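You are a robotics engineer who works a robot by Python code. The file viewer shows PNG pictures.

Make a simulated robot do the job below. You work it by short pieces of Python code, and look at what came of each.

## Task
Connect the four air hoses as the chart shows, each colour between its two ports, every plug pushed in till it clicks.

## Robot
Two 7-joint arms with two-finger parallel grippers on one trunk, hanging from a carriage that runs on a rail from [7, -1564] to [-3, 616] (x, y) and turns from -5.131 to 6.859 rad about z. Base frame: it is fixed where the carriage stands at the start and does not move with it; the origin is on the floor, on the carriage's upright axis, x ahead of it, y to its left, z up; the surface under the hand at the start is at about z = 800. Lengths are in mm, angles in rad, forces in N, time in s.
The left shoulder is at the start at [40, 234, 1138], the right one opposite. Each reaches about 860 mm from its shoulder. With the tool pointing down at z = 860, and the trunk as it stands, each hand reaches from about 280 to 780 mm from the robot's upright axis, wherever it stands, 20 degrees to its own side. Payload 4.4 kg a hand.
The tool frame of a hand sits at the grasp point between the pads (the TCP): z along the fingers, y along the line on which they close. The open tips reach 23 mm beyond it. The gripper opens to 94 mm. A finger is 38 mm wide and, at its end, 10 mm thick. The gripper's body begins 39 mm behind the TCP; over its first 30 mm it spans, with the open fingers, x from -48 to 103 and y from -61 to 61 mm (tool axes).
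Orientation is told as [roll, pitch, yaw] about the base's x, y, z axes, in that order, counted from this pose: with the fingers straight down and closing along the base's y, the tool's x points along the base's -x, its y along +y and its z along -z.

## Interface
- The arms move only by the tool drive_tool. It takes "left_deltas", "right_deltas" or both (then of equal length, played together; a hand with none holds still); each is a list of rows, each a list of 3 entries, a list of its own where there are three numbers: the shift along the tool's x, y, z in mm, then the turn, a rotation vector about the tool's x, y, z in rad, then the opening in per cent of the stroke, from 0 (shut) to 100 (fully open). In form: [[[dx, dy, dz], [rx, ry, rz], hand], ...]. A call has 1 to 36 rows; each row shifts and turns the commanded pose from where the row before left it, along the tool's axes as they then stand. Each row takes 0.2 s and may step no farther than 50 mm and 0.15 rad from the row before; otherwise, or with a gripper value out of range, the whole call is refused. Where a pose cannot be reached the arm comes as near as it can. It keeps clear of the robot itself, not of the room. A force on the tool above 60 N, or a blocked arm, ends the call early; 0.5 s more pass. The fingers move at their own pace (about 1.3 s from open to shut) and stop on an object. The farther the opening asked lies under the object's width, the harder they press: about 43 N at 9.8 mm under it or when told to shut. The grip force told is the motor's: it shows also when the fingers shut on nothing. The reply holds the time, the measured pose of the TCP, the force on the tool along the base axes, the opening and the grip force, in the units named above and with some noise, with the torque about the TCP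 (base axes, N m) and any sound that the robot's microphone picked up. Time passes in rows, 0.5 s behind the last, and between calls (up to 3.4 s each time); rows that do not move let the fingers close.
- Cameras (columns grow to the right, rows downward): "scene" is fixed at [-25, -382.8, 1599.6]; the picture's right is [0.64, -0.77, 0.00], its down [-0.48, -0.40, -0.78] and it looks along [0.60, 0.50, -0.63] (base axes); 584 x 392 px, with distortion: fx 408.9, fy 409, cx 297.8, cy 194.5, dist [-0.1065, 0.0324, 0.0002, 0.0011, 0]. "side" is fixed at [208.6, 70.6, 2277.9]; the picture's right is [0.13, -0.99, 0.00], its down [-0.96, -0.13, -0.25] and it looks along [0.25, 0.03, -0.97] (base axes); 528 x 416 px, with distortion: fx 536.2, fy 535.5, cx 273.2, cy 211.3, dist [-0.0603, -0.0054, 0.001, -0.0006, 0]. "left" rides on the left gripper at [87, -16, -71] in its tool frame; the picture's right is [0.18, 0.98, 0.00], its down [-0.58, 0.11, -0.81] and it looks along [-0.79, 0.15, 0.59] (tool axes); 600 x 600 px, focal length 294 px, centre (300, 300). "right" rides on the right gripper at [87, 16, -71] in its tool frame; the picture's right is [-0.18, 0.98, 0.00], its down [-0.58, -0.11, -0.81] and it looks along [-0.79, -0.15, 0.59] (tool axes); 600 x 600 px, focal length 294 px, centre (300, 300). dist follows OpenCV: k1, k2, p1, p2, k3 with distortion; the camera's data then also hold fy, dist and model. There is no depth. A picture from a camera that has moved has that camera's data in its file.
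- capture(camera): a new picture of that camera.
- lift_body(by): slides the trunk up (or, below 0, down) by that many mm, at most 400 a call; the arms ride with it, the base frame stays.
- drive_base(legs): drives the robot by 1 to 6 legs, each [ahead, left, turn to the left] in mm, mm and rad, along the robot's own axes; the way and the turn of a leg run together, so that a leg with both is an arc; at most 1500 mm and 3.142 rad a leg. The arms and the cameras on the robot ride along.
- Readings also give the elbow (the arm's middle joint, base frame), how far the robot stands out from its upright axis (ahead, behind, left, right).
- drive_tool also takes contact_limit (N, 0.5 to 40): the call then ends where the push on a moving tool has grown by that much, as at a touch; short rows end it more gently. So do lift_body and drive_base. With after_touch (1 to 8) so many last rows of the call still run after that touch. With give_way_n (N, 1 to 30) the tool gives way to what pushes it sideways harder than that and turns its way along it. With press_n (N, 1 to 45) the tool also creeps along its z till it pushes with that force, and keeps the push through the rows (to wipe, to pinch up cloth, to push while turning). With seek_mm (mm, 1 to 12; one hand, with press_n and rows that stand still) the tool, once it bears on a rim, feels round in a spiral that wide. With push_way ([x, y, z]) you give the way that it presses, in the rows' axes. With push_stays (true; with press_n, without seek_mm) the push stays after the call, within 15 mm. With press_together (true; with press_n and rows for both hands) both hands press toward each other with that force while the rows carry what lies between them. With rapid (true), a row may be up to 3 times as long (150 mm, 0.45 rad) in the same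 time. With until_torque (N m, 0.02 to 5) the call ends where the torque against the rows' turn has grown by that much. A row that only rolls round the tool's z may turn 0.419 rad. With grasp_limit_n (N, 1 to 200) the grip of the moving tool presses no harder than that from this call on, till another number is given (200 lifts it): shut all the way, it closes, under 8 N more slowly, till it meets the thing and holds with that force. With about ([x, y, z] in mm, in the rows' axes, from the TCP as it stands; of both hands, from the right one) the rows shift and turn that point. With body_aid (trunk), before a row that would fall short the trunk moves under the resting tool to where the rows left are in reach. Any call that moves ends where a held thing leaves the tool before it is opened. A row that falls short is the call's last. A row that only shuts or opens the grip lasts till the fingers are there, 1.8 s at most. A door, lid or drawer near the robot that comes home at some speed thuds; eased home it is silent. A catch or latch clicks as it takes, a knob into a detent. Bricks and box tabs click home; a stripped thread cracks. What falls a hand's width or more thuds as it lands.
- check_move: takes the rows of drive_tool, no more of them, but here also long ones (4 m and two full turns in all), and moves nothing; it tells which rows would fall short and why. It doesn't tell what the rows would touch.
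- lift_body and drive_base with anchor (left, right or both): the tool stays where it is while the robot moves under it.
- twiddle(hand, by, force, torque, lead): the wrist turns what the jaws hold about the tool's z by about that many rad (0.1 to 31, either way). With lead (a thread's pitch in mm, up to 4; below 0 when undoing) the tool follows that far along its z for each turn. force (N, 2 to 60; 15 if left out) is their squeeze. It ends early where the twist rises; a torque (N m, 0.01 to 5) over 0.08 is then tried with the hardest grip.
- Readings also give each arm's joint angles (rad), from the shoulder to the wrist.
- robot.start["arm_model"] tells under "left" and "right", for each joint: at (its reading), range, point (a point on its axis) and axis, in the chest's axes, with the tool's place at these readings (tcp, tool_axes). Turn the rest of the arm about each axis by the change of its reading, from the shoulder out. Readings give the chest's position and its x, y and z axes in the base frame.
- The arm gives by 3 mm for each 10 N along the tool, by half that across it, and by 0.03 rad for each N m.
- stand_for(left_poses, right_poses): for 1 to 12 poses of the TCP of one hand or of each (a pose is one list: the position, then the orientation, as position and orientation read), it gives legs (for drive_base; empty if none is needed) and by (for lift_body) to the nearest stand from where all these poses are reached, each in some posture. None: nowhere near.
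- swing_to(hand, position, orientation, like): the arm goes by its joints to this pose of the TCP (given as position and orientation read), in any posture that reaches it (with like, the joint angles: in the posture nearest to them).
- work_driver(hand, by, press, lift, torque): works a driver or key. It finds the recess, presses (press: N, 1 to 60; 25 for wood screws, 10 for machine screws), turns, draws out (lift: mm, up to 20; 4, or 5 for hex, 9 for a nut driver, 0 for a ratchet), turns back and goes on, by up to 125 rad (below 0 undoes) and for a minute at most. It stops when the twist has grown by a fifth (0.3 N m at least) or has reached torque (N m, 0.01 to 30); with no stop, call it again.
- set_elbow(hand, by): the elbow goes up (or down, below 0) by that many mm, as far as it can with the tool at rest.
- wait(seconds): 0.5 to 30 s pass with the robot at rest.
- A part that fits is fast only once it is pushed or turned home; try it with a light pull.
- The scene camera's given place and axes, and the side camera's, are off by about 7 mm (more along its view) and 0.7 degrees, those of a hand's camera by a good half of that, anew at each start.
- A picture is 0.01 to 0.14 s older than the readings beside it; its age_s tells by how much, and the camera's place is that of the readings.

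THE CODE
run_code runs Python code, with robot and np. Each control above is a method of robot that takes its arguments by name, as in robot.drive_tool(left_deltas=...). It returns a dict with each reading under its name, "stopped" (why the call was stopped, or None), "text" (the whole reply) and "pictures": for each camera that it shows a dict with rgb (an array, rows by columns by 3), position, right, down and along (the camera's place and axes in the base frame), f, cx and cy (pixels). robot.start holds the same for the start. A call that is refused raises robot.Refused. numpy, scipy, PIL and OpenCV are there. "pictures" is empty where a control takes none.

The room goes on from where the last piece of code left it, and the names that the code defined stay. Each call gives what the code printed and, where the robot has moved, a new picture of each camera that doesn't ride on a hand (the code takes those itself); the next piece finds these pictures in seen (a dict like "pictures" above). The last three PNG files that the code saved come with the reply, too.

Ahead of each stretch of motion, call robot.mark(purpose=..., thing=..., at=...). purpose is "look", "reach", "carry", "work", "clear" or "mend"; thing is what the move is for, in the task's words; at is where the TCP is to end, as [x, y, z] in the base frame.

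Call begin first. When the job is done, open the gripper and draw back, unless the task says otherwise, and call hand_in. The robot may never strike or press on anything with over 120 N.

Request:
begin()

```text
The code runs in /workdir/runs/start0.
time: 0.0
left_position: [514.4, 335.9, 1164.7]
left_orientation: [-0.001, -0.001, 0.001]
left_wrist_force: [0.8, 0.5, 0.1]
left_torque: [0.02, -0.01, 0.0]
left_width: 94.2
left_gripper_force: 0.0
left_joint angles: [1.717, 0.934, -1.237, 1.66, 1.71, -2.011, 0.771]
left_elbow: [280.8, 516.5, 1184.3]
right_position: [439.5, -93.9, 1198.3]
right_orientation: [-0.001, 0.0, 0.0]
right_wrist_force: [-0.3, -0.2, -0.5]
right_torque: [0.01, 0.03, 0.0]
right_width: 94.1
right_gripper_force: 0.1
right_joint angles: [1.756, 0.471, -1.145, 1.827, -1.255, 2.011, -1.679]
right_elbow: [374.9, -381.5, 1214.9]
trunk travel left (down, up): [-275.0, 495.0]
robot x, y, heading: [-0.2, -3.9, 0.001]
stands out: [569.0, 94.0, 596.0, 453.0]
chest position: [1.0, -0.1, 1137.6]
chest axes: [[1.0, 0.0, 0.0], [0.0, 1.0, 0.0], [0.0, 0.0, 1.0]]
at 0 s; pictures: scene, side
```

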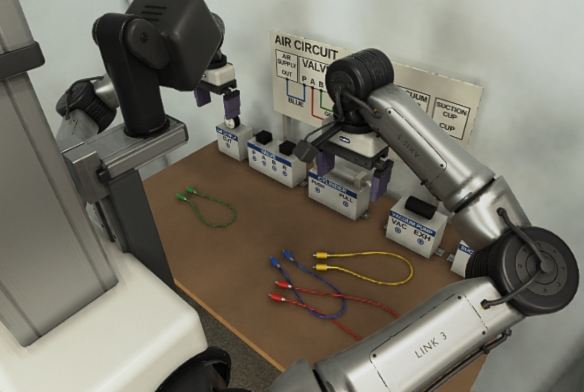

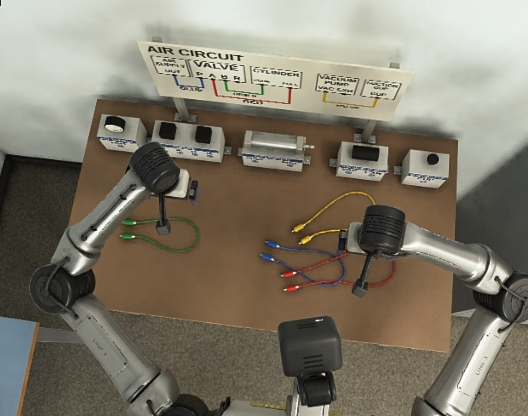

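```python
import numpy as np, cv2
from PIL import Image
print(robot.start.keys())
P={}
for c in ['scene','side','left','right']:
    r=robot.capture(camera=c)
    p=r['pictures'][c]
    P[c]=p
    print(c,{k:v for k,v in p.items() if k!='rgb'})
def save(name,img,s=1,box=None):
    if box is not None:
        img=img[box[1]:box[3],box[0]:box[2]]
    im=Image.fromarray(img)
    if s!=1: im=im.resize((int(im.width*s),int(im.height*s)),Image.LANCZOS)
    im.save(name)
save('side.png',P['side']['rgb'],3)
save('l.png',P['left']['rgb'],2)
save('r.png',P['right']['rgb'],2)
print(robot.start['arm_model'])
```

```text
dict_keys(['stopped', 'text', 'time', 'left_position', 'left_orientation', 'left_wrist_force', 'left_torque', 'left_width', 'left_gripper_force', 'left_joint angles', 'left_elbow', 'right_position', 'right_orientation', 'right_wrist_force', 'right_torque', 'right_width', 'right_gripper_force', 'right_joint angles', 'right_elbow', 'trunk travel left (down, up)', 'robot x, y, heading', 'stands out', 'chest position', 'chest axes', 'pictures', 'arm_model'])
scene {'position': array([ -25. , -382.8, 1599.6]), 'right': array([ 0.6369, -0.771 ,  0.    ]), 'down': array([-0.4841, -0.3999, -0.7783]), 'along': array([ 0.6   ,  0.4957, -0.6279]), 'f': 408.9, 'cx': 297.8, 'cy': 194.5, 'fy': 409.0, 'dist': array([-0.1065,  0.0324,  0.0002,  0.0011,  0.    ]), 'model': 'radial', 'age_s': 0.066}
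side {'position': array([ 208.6,   70.6, 2277.9]), 'right': array([ 0.1334, -0.9911,  0.    ]), 'down': array([-0.9596, -0.1291, -0.25  ]), 'along': array([ 0.2478,  0.0334, -0.9682]), 'f': 536.2, 'cx': 273.2, 'cy': 211.3, 'fy': 535.5, 'dist': array([-0.0603, -0.0054,  0.001 , -0.0006,  0.    ]), 'model': 'radial', 'age_s': 0.059}
left {'position': array([ 428.2,  320.7, 1235.9]), 'right': array([-0.1844,  0.9829,  0.0018]), 'down': array([0.5821, 0.1078, 0.8059]), 'along': array([ 0.7919,  0.1497, -0.592 ]), 'f': 294.2, 'cx': 300.0, 'cy': 300.0, 'age_s': 0.05}
right {'position': array([ 353. ,  -76.8, 1270. ]), 'right': array([1.842e-01, 9.829e-01, 3.000e-04]), 'down': array([ 0.5811, -0.1092,  0.8065]), 'along': array([ 0.7927, -0.1484, -0.5913]), 'f': 294.2, 'cx': 300.0, 'cy': 300.0, 'age_s': 0.051}
{'left': {'at': [1.71775, 0.93375, -1.23779, 1.65928, 1.70955, -2.0101, 0.77144], 'range': [[-1.15192, 2.96706], [-0.40143, 2.56563], [-2.56563, 2.56563], [0.03491, 2.51327], [-2.86234, 2.86234], [-2.00713, 2.00713], [-3.00197, 3.00197]], 'point': [[40.0, 161.4, 0.0], [40.0, 234.4, 0.0], [106.1, 324.7, 9.8], [282.3, 517.8, 46.2], [370.2, 475.6, 94.4], [513.9, 336.0, 188.5], [513.8, 336.0, 133.5]], 'axis': [[0.0, -1.0, 0.0], [-0.1464, 0.0, 0.9892], [-0.5884, -0.8039, -0.0871], [0.3983, -0.1944, -0.8964], [-0.649, 0.6309, -0.4252], [-0.6971, -0.717, 0.0001], [0.0001, 0.0, 1.0]], 'slides': [False, False, False, False, False, False, False], 'tcp': [513.8, 335.9, 26.5], 'tool_axes': [[-1.0, -0.0001, 0.0001], [-0.0001, 1.0, 0.0], [-0.0001, 0.0, -1.0]]}, 'right': {'at': [1.7565, 0.47159, -1.14459, 1.82753, -1.25437, 2.00992, -1.67813], 'range': [[-1.15192, 2.96706], [-0.40143, 2.56563], [-2.56563, 2.56563], [0.03491, 2.51327], [-2.86234, 2.86234], [-2.00713, 2.00713], [-3.00197,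 3.00197]], 'point': [[40.0, -161.4, 0.0], [40.0, -234.3, 0.0], [138.4, -285.4, 18.5], [378.2, -379.1, 76.7], [417.4, -292.7, 129.8], [438.9, -93.5, 223.9], [438.9, -93.5, 168.9]], 'axis': [[0.0, -1.0, 0.0], [0.1847, 0.0, -0.9828], [0.8755, -0.4543, 0.1645], [-0.3528, -0.3683, 0.8602], [0.097, 0.8999, 0.4251], [-0.9942, 0.1072, 0.0], [0.0, -0.0001, -1.0]], 'slides': [False, False, False, False, False, False, False], 'tcp': [438.9, -93.5, 61.9], 'tool_axes': [[-1.0, 0.0, 0.0], [0.0, 1.0, -0.0001], [0.0, -0.0001, -1.0]]}}
at 0 s; pictures: side.png, l.png, r.png
```

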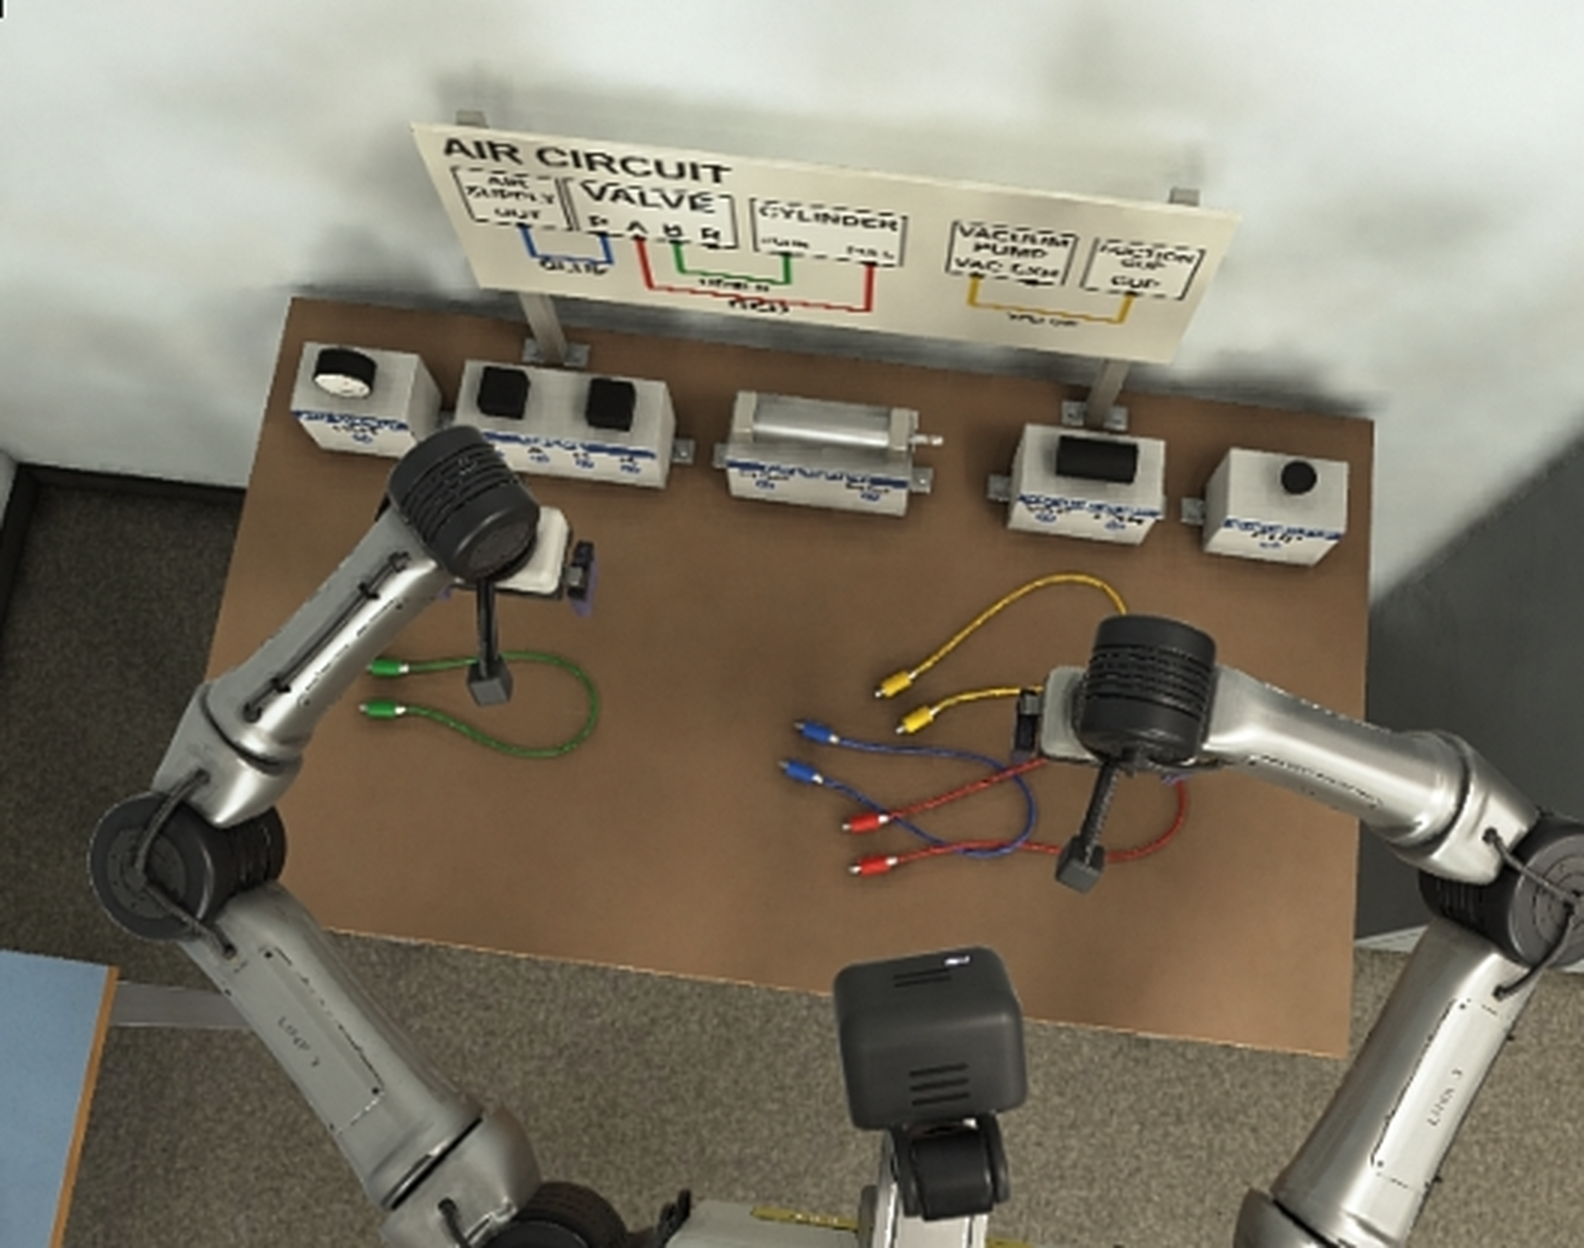

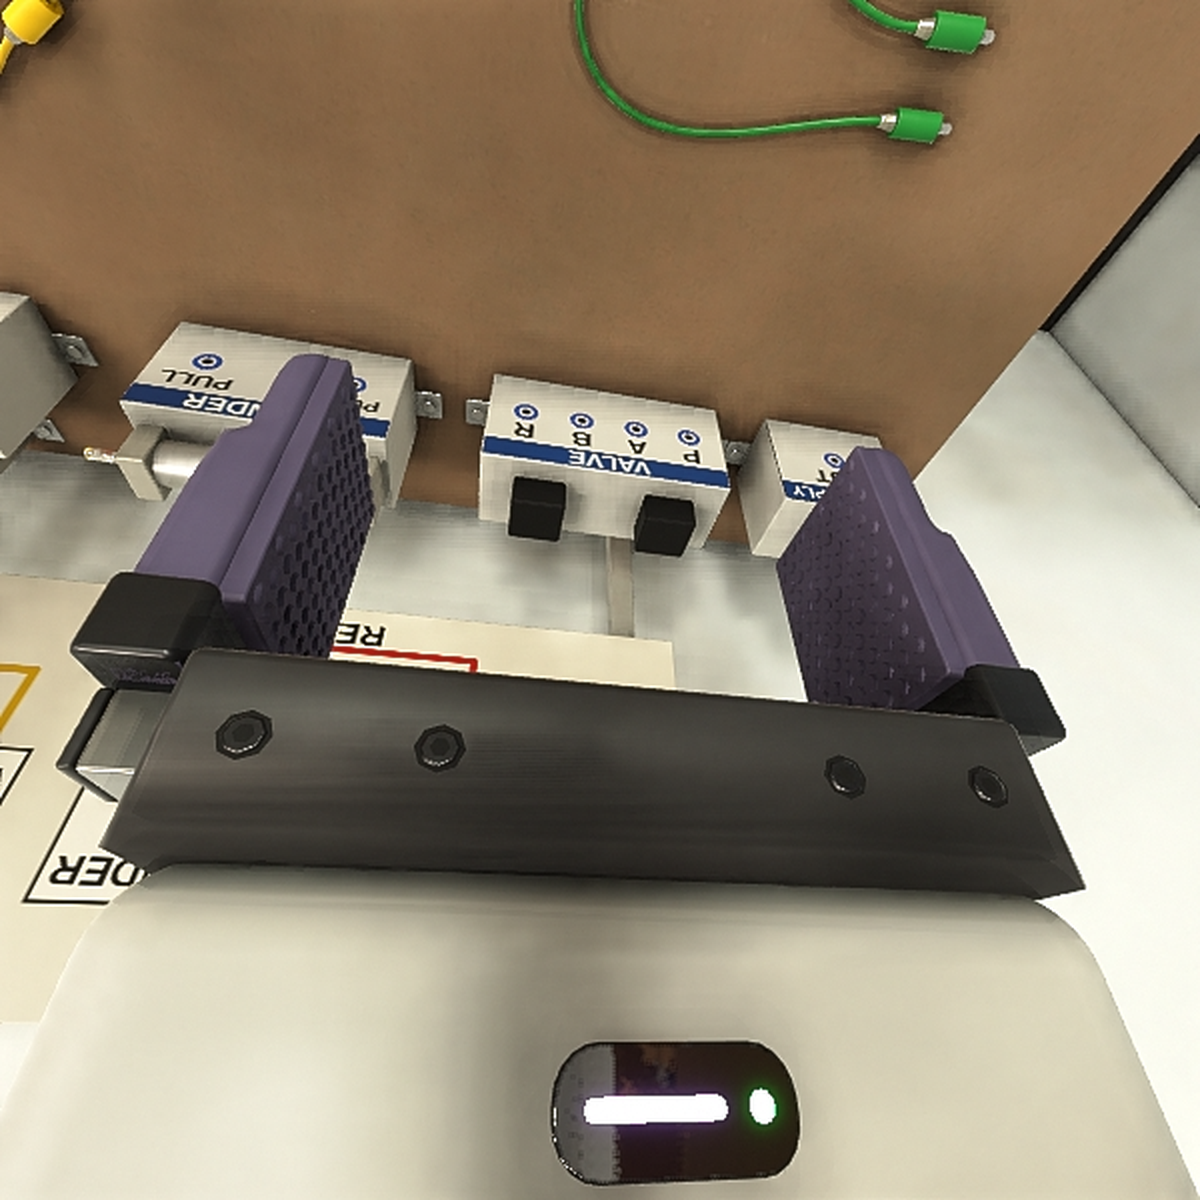

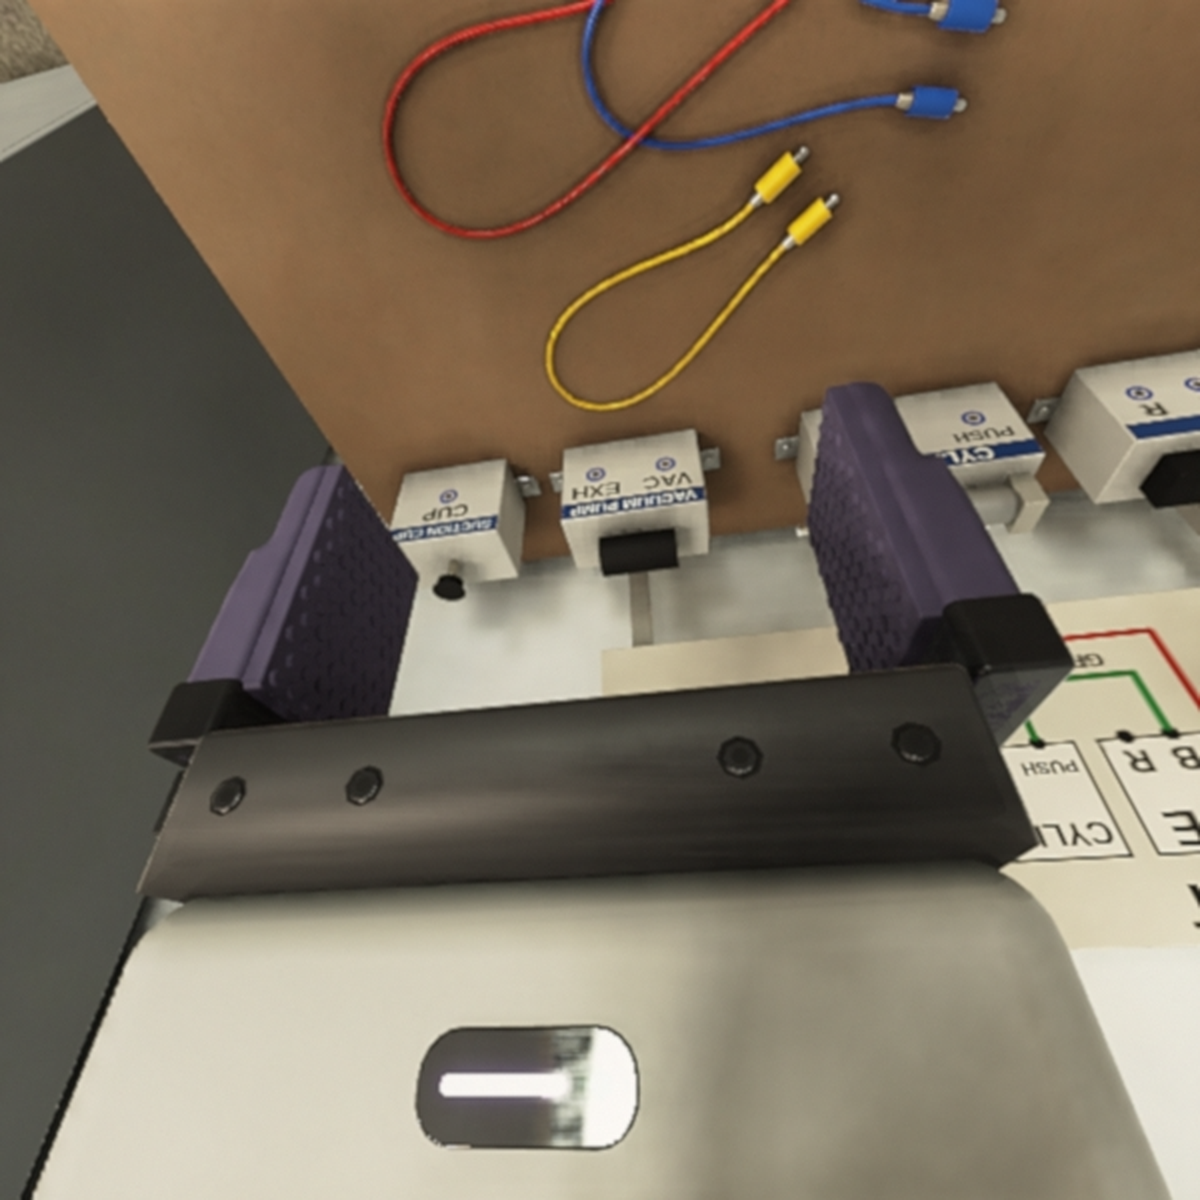

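```python
save('a.png',P['scene']['rgb'],5,(160,20,500,340))
save('b.png',P['side']['rgb'],6,(130,35,425,130))
save('c.png',P['side']['rgb'],8,(240,180,420,310))
```

```text
at 0 s; pictures: a.png, b.png, c.png
```

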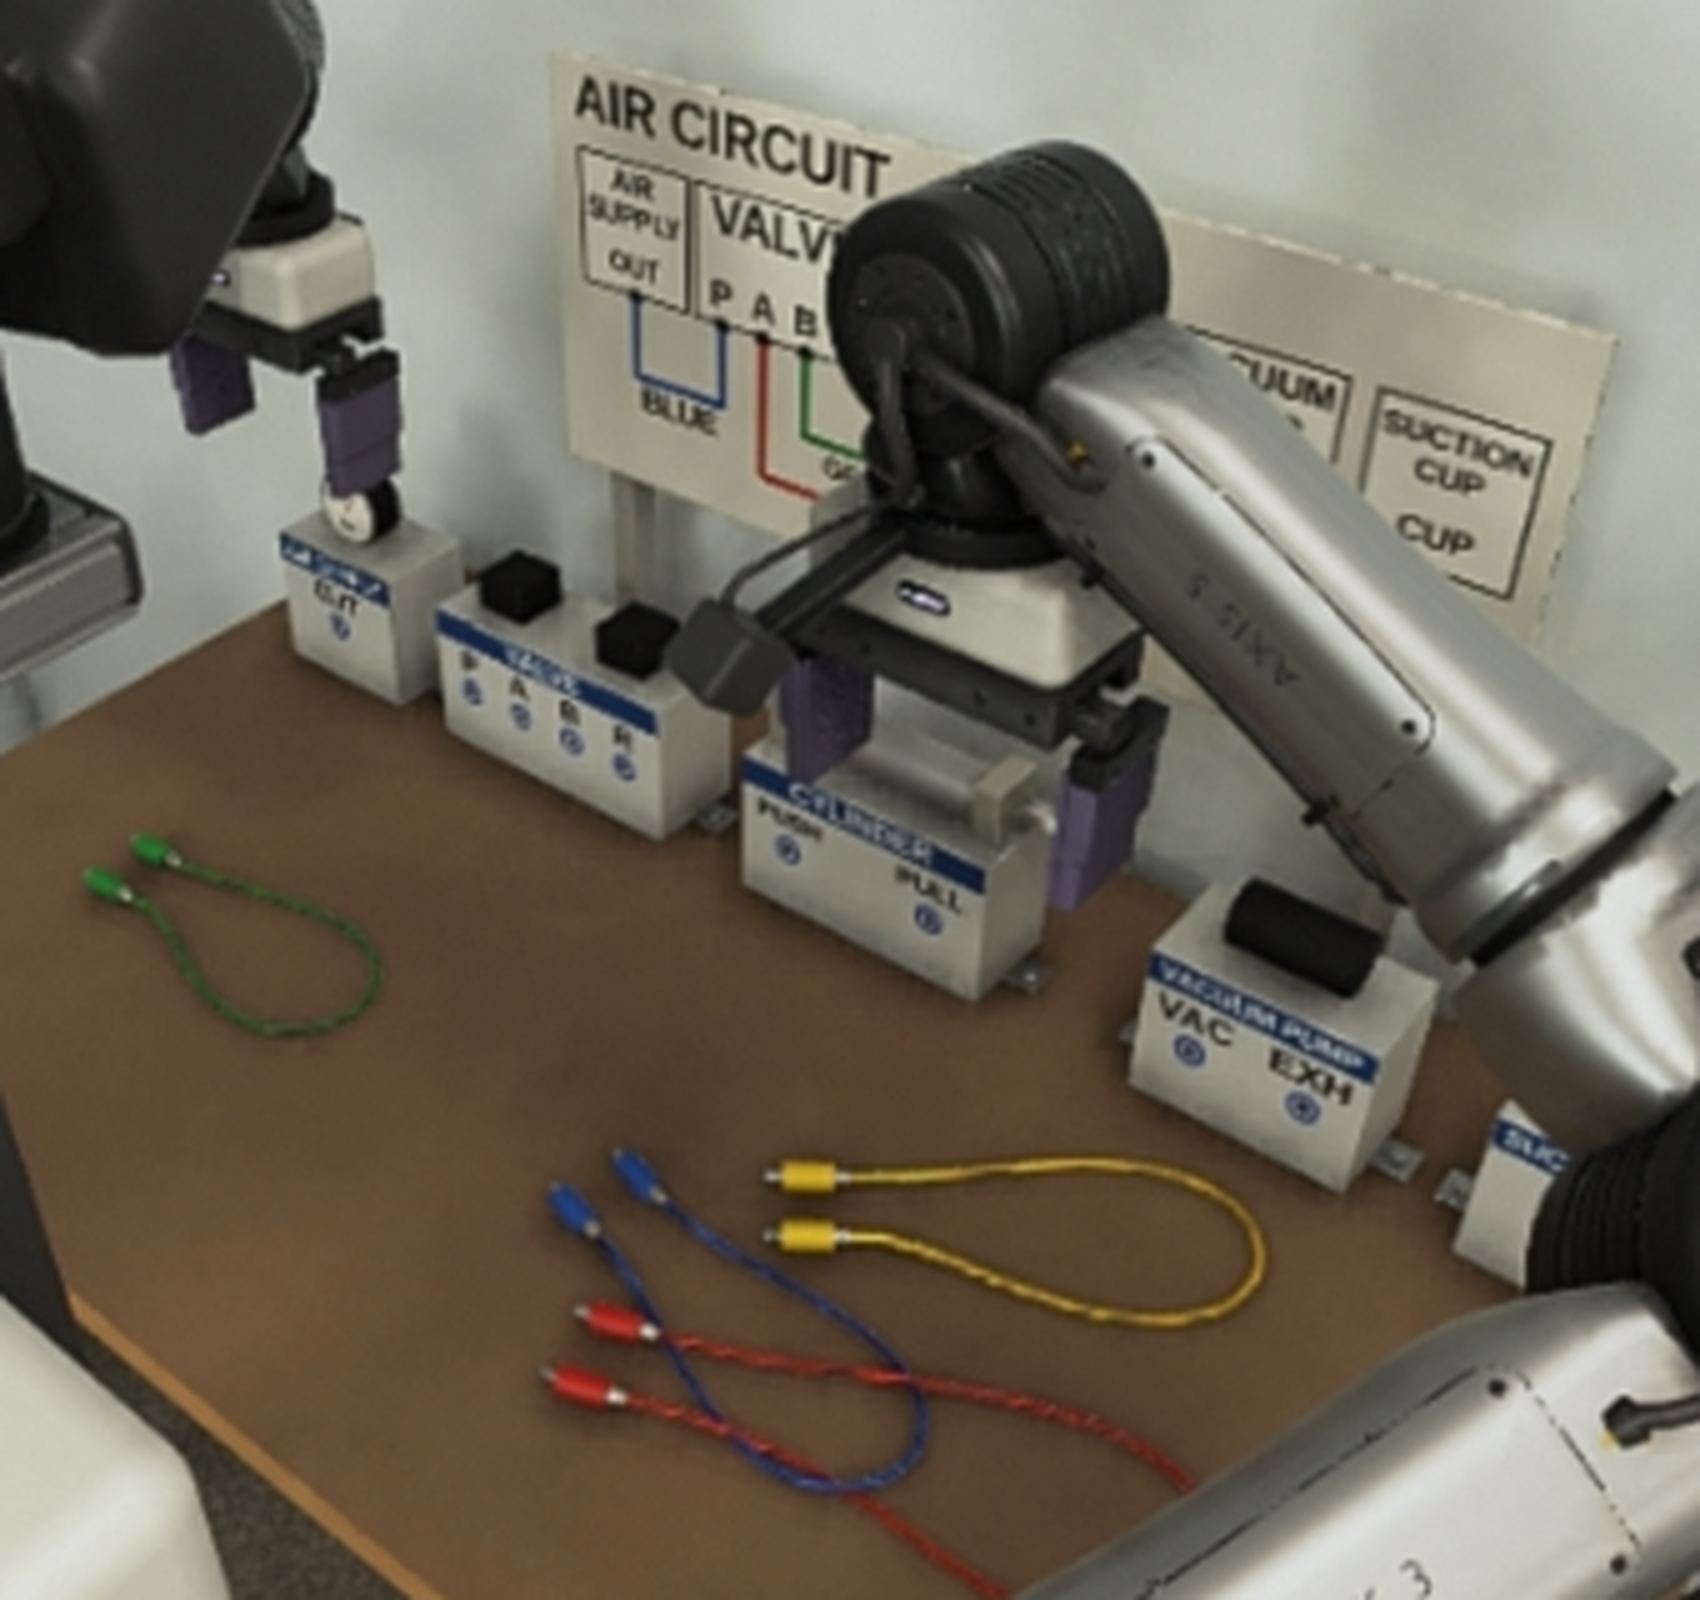

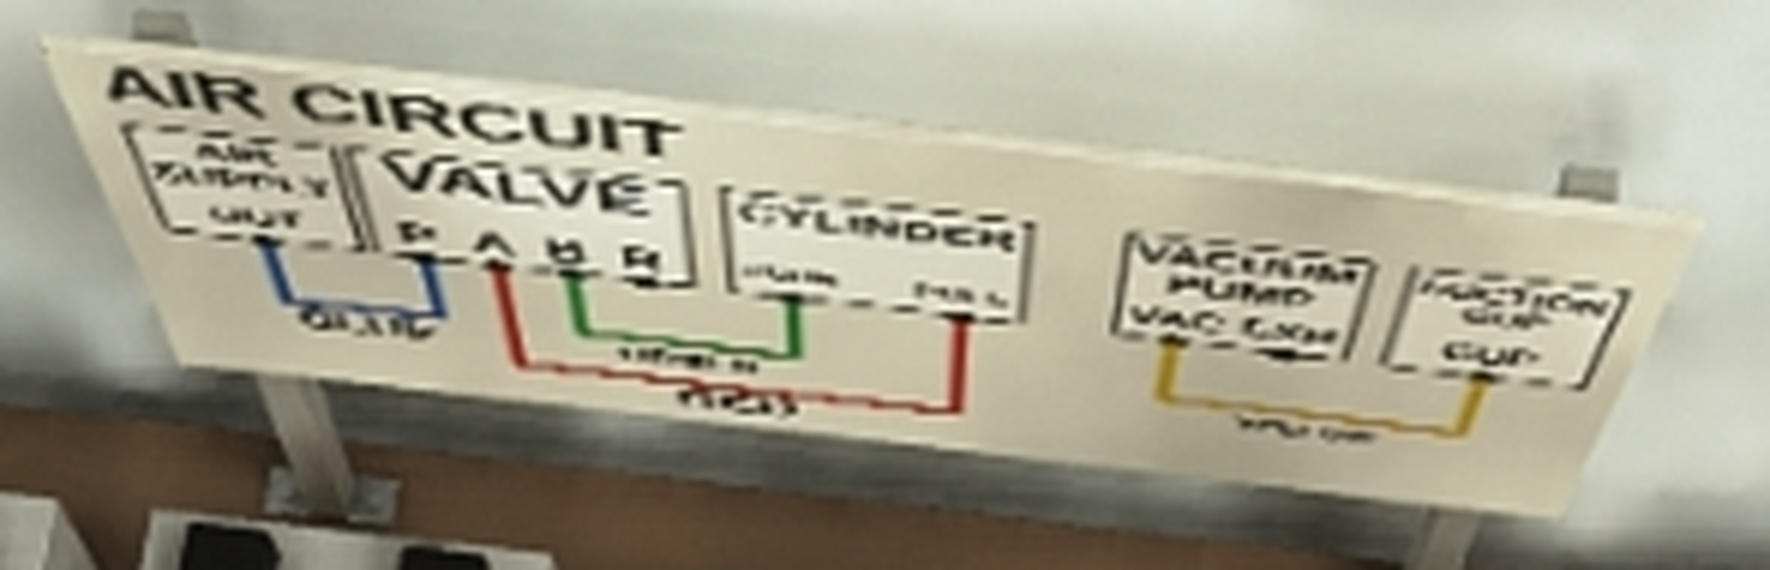

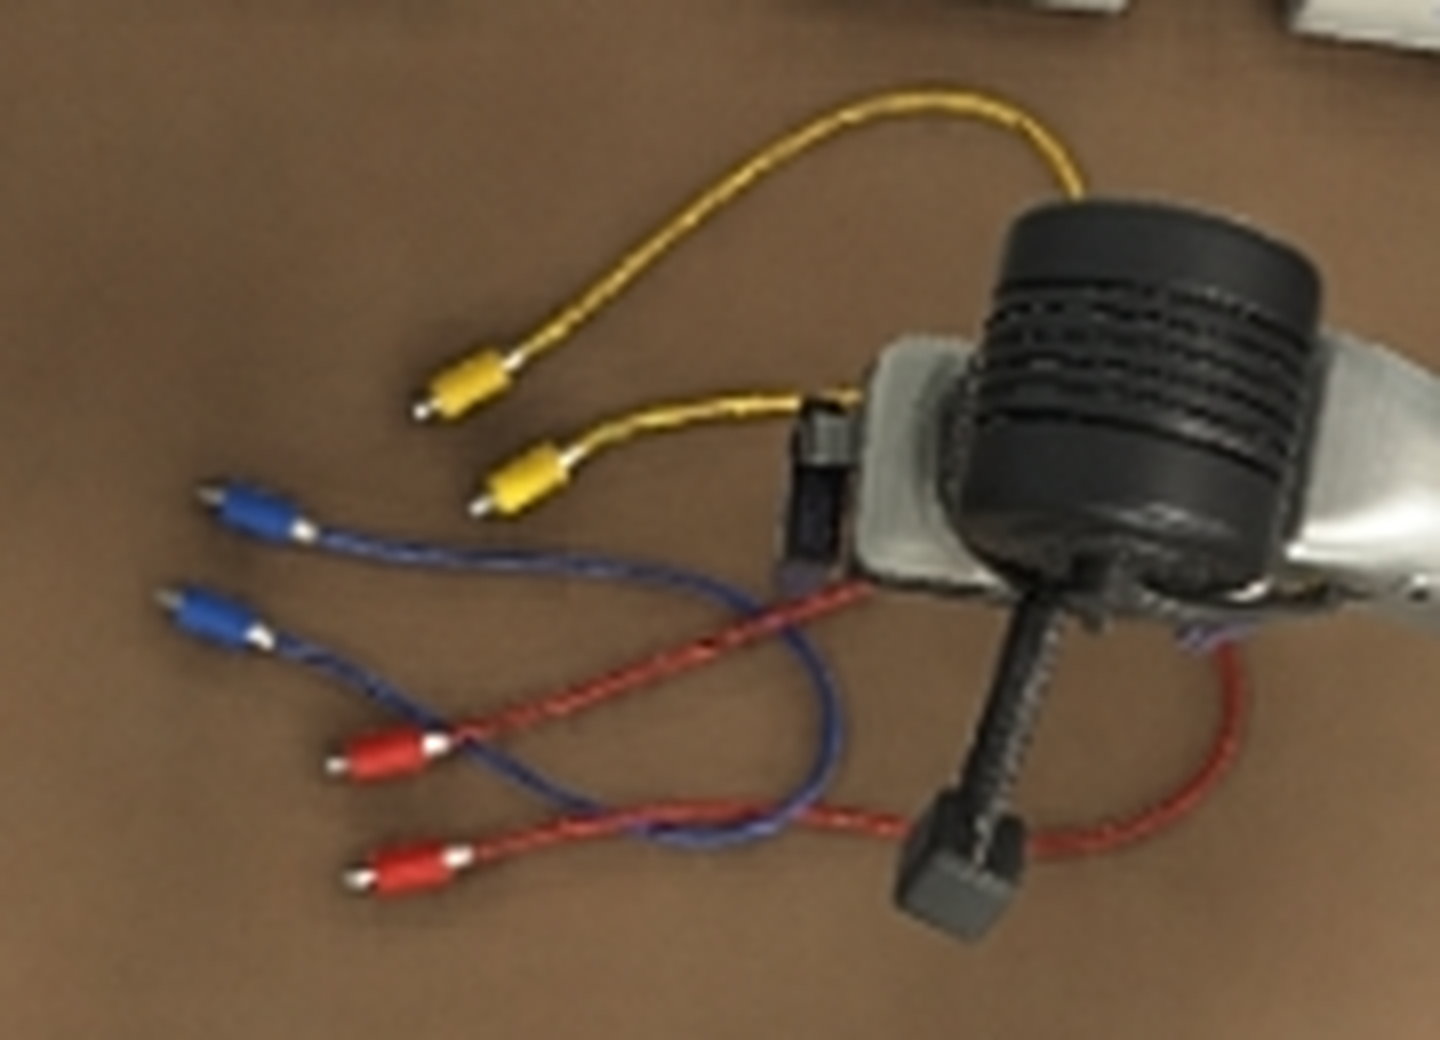

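```python
from scipy.spatial.transform import Rotation as Rot
from scipy.optimize import least_squares
def avgcap(c,n=6):
    ps=[robot.capture(camera=c)['pictures'][c] for i in range(n)]
    p=dict(ps[0]); p['rgb']=np.mean([q['rgb'].astype(float) for q in ps],0).round().astype(np.uint8)
    for k in ['position','right','down','along']: p[k]=np.mean([q[k] for q in ps],0)
    return p
for c in ['scene','side','left','right']: P[c]=avgcap(c)
def camR(p):
    M=np.array([p['right'],p['down'],p['along']]).T
    u,s,vt=np.linalg.svd(M); return u@vt
def proj(p,X):
    X=np.atleast_2d(np.array(X,float))
    q=(X-p['position'])@camR(p)
    x=q[:,0]/q[:,2]; y=q[:,1]/q[:,2]
    if 'dist' in p:
        k1,k2,p1,p2,k3=p['dist']; r2=x*x+y*y
        rad=1+k1*r2+k2*r2*r2+k3*r2**3
        x,y=x*rad+2*p1*x*y+p2*(r2+2*x*x), y*rad+p1*(r2+2*y*y)+2*p2*x*y
    return np.stack([p['f']*x+p['cx'],p.get('fy',p['f'])*y+p['cy']],1)
def ray(p,uv):
    K=np.array([[p['f'],0,p['cx']],[0,p.get('fy',p['f']),p['cy']],[0,0,1]])
    if 'dist' in p:
        x,y=cv2.undistortPoints(np.array([[uv]],float),K,np.array(p['dist']))[0,0]
    else:
        x=(uv[0]-p['cx'])/p['f']; y=(uv[1]-p['cy'])/p['f']
    d=camR(p)@np.array([x,y,1.]); return d/np.linalg.norm(d)
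def onz(p,uv,z):
    d=ray(p,uv); return p['position']+d*(z-p['position'][2])/d[2]
def tri(obs):
    A=np.zeros((3,3)); b=np.zeros(3)
    for p,uv in obs:
        d=ray(p,uv); M=np.eye(3)-np.outer(d,d); A+=M; b+=M@p['position']
    X=np.linalg.solve(A,b)
    return X,[np.round(proj(p,X)[0]-uv,1) for p,uv in obs]
np.set_printoptions(precision=2,suppress=True,linewidth=160)
save('a.png',P['scene']['rgb'],10,(255,235,425,345))
save('b.png',P['right']['rgb'],5,(180,0,520,220))
save('c.png',P['side']['rgb'],12,(250,230,370,300))
```

```text
at 0 s; pictures: a.png, b.png, c.png
```

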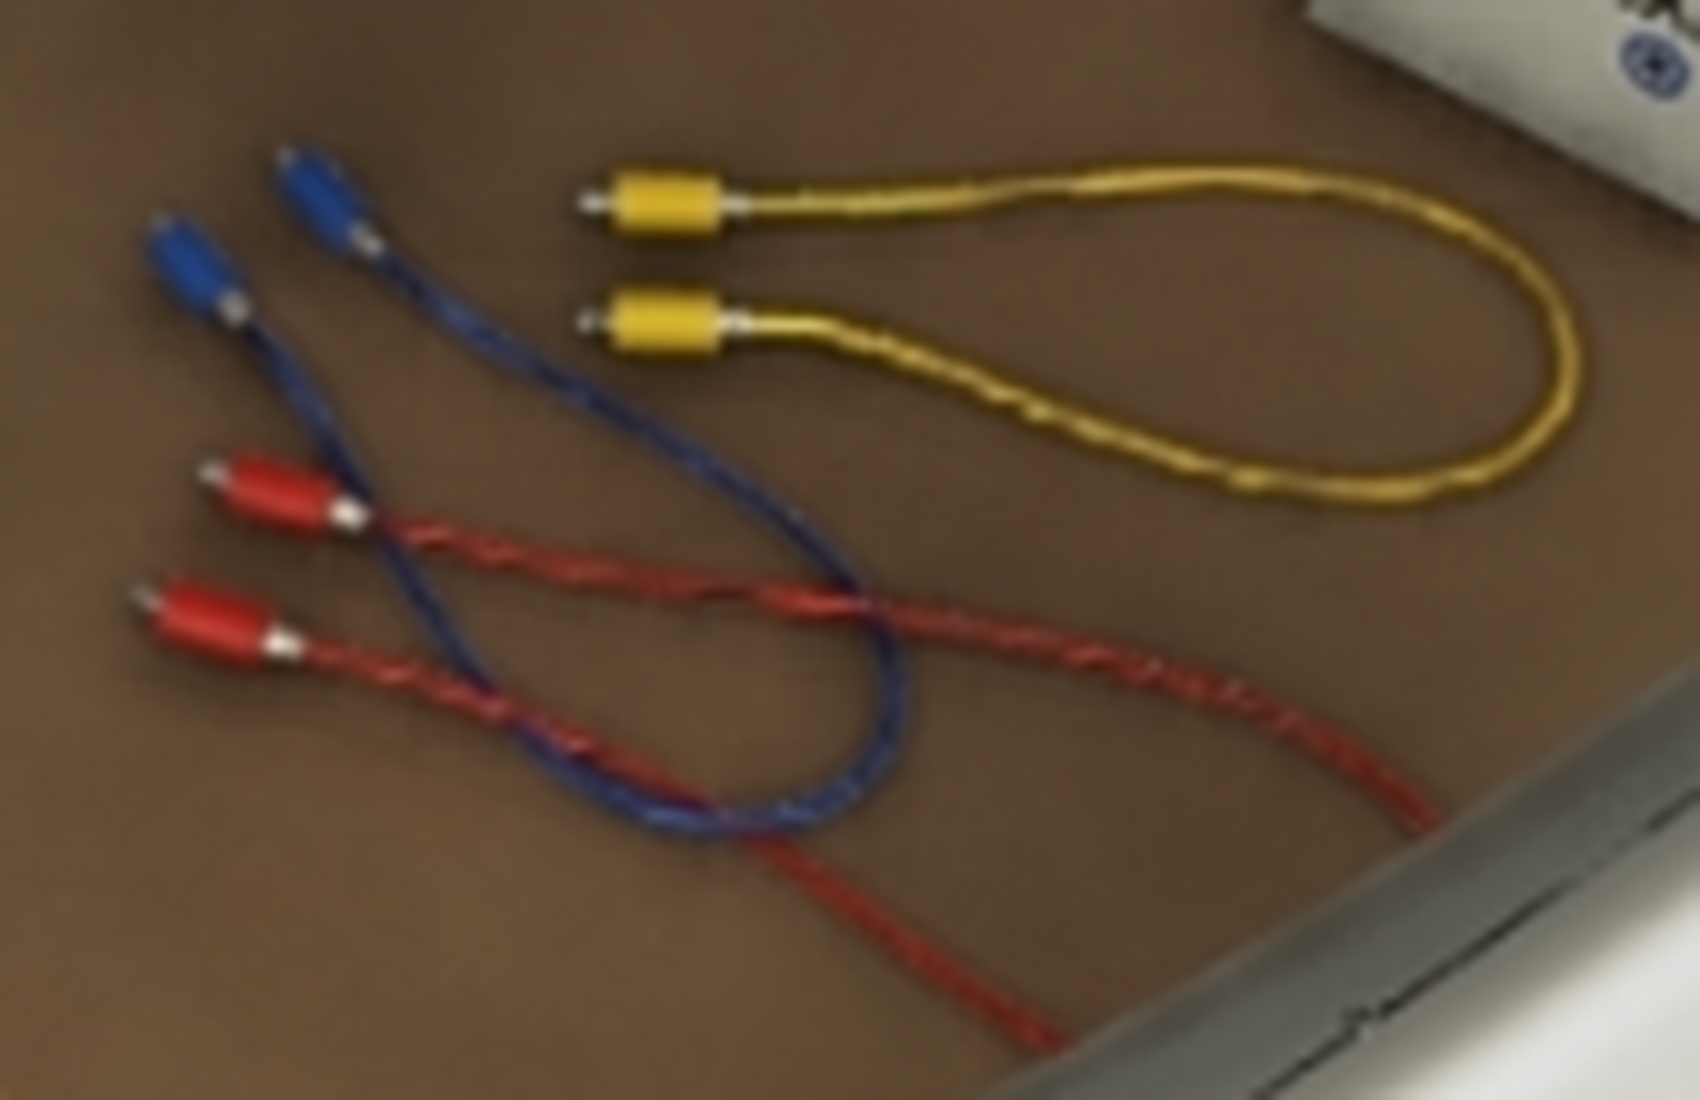

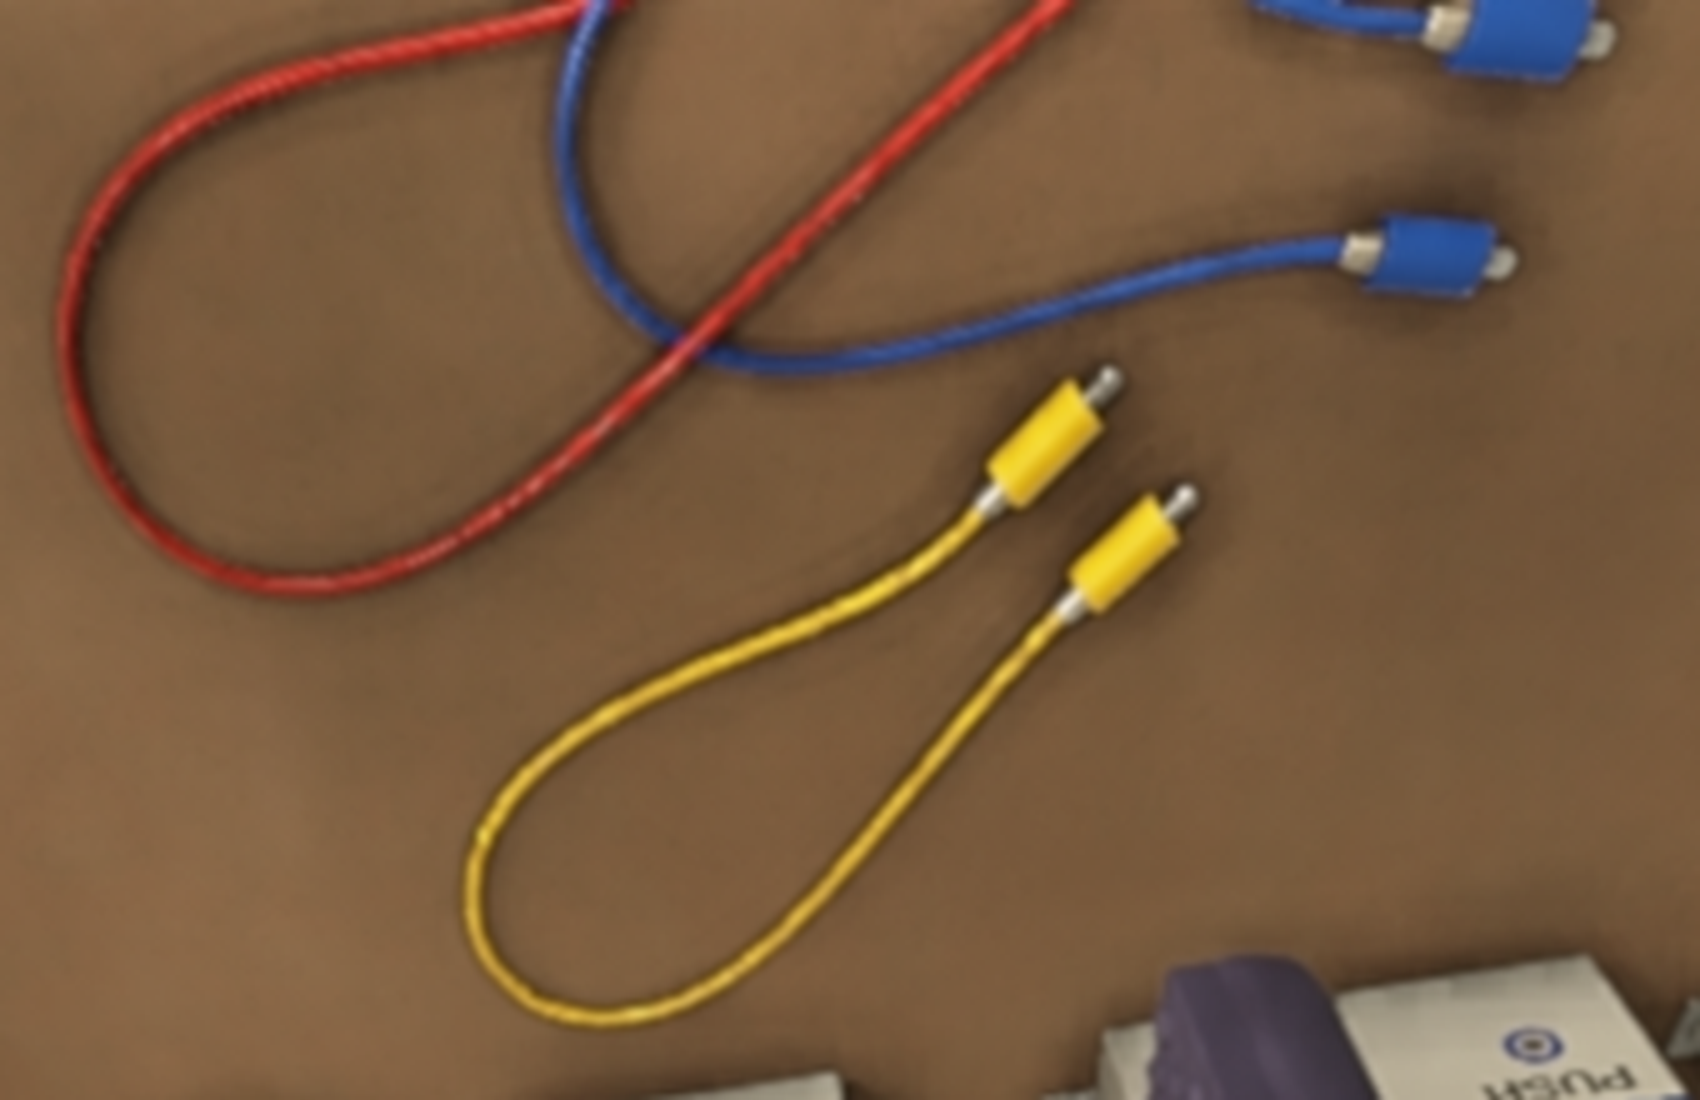

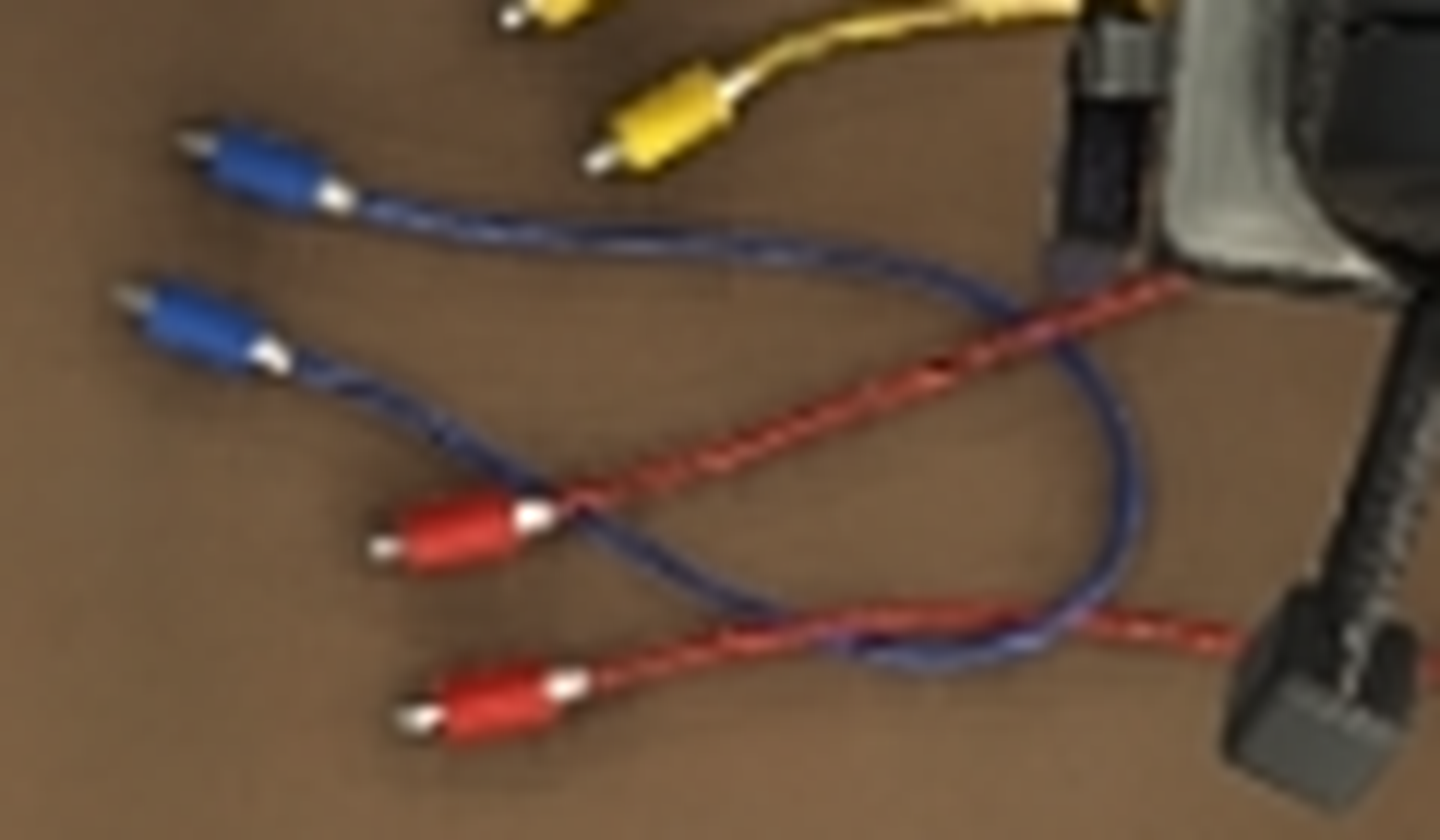

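```python
def blobs(p,col,minA=6):
    im=p['rgb'].astype(float); R,G,B=im[...,0],im[...,1],im[...,2]
    if col=='blue': m=(B>R+25)&(B>G+10)
    if col=='red': m=(R>G*2.0)&(R>90)
    if col=='green': m=(G>R+15)&(G>B+15)
    if col=='yellow': m=(G>B*2+10)&(G>120)&(R>130)
    return m
def plugs(p,col,k):
    m=blobs(p,col).astype(np.uint8)
    o=cv2.morphologyEx(m,cv2.MORPH_OPEN,cv2.getStructuringElement(cv2.MORPH_ELLIPSE,(k,k)))
    n,l,st,c=cv2.connectedComponentsWithStats(o)
    return [(np.round(c[i]+.5,1),st[i,4]) for i in range(1,n)]
for c,k in [('scene',4),('side',4),('left',9),('right',9)]:
    for col in ['red','blue','green','yellow']:
        print(c,col,plugs(P[c],col,k))
save('a.png',P['left']['rgb'],4,(50,140,470,290))
save('b.png',P['right']['rgb'],4,(180,160,600,310))
save('c.png',P['side']['rgb'],5,(90,100,460,200))
```

```text
scene red [(array([283.9, 284.8]), np.int32(62)), (array([277.1, 297.6]), np.int32(65))]
scene blue [(array([281. , 160.2]), np.int32(22)), (array([434. , 233.7]), np.int32(13)), (array([462. , 247.7]), np.int32(13)), (array([288.5, 255.2]), np.int32(38)), (array([275.5, 262.2]), np.int32(38))]
scene green [(array([191.4, 190.3]), np.int32(28)), (array([182.4, 197.3]), np.int32(28))]
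scene yellow [(array([322.4, 255.9]), np.int32(33)), (array([322.4, 267.9]), np.int32(33))]
side red [(array([289.4, 274.9]), np.int32(49)), (array([292.1, 289.1]), np.int32(52))]
side blue [(array([273.5, 244.8]), np.int32(40)), (array([267.5, 257.7]), np.int32(40)), (array([ 13.1, 362.4]), np.int32(2406))]
side green [(array([227. ,  84.6]), np.int32(21)), (array([263. ,  88.1]), np.int32(17)), (array([129.6, 223.3]), np.int32(50)), (array([128.1, 237.1]), np.int32(49))]
side yellow [(array([300. , 228.3]), np.int32(23)), (array([306.3, 240.5]), np.int32(30))]
left red []
left blue [(array([279.5, 227.5]), np.int32(57))]
left green [(array([478.6,  16. ]), np.int32(483)), (array([459. ,  62.4]), np.int32(362))]
left yellow [(array([14.4,  9.3]), np.int32(389))]
right red []
right blue [(array([444.8,   2.3]), np.int32(58)), (array([485.3,   7.4]), np.int32(358)), (array([467.2,  50.9]), np.int32(300))]
right green []
right yellow [(array([389.1,  88.8]), np.int32(220)), (array([404.6, 111. ]), np.int32(193))]
at 0 s; pictures: a.png, b.png, c.png
```

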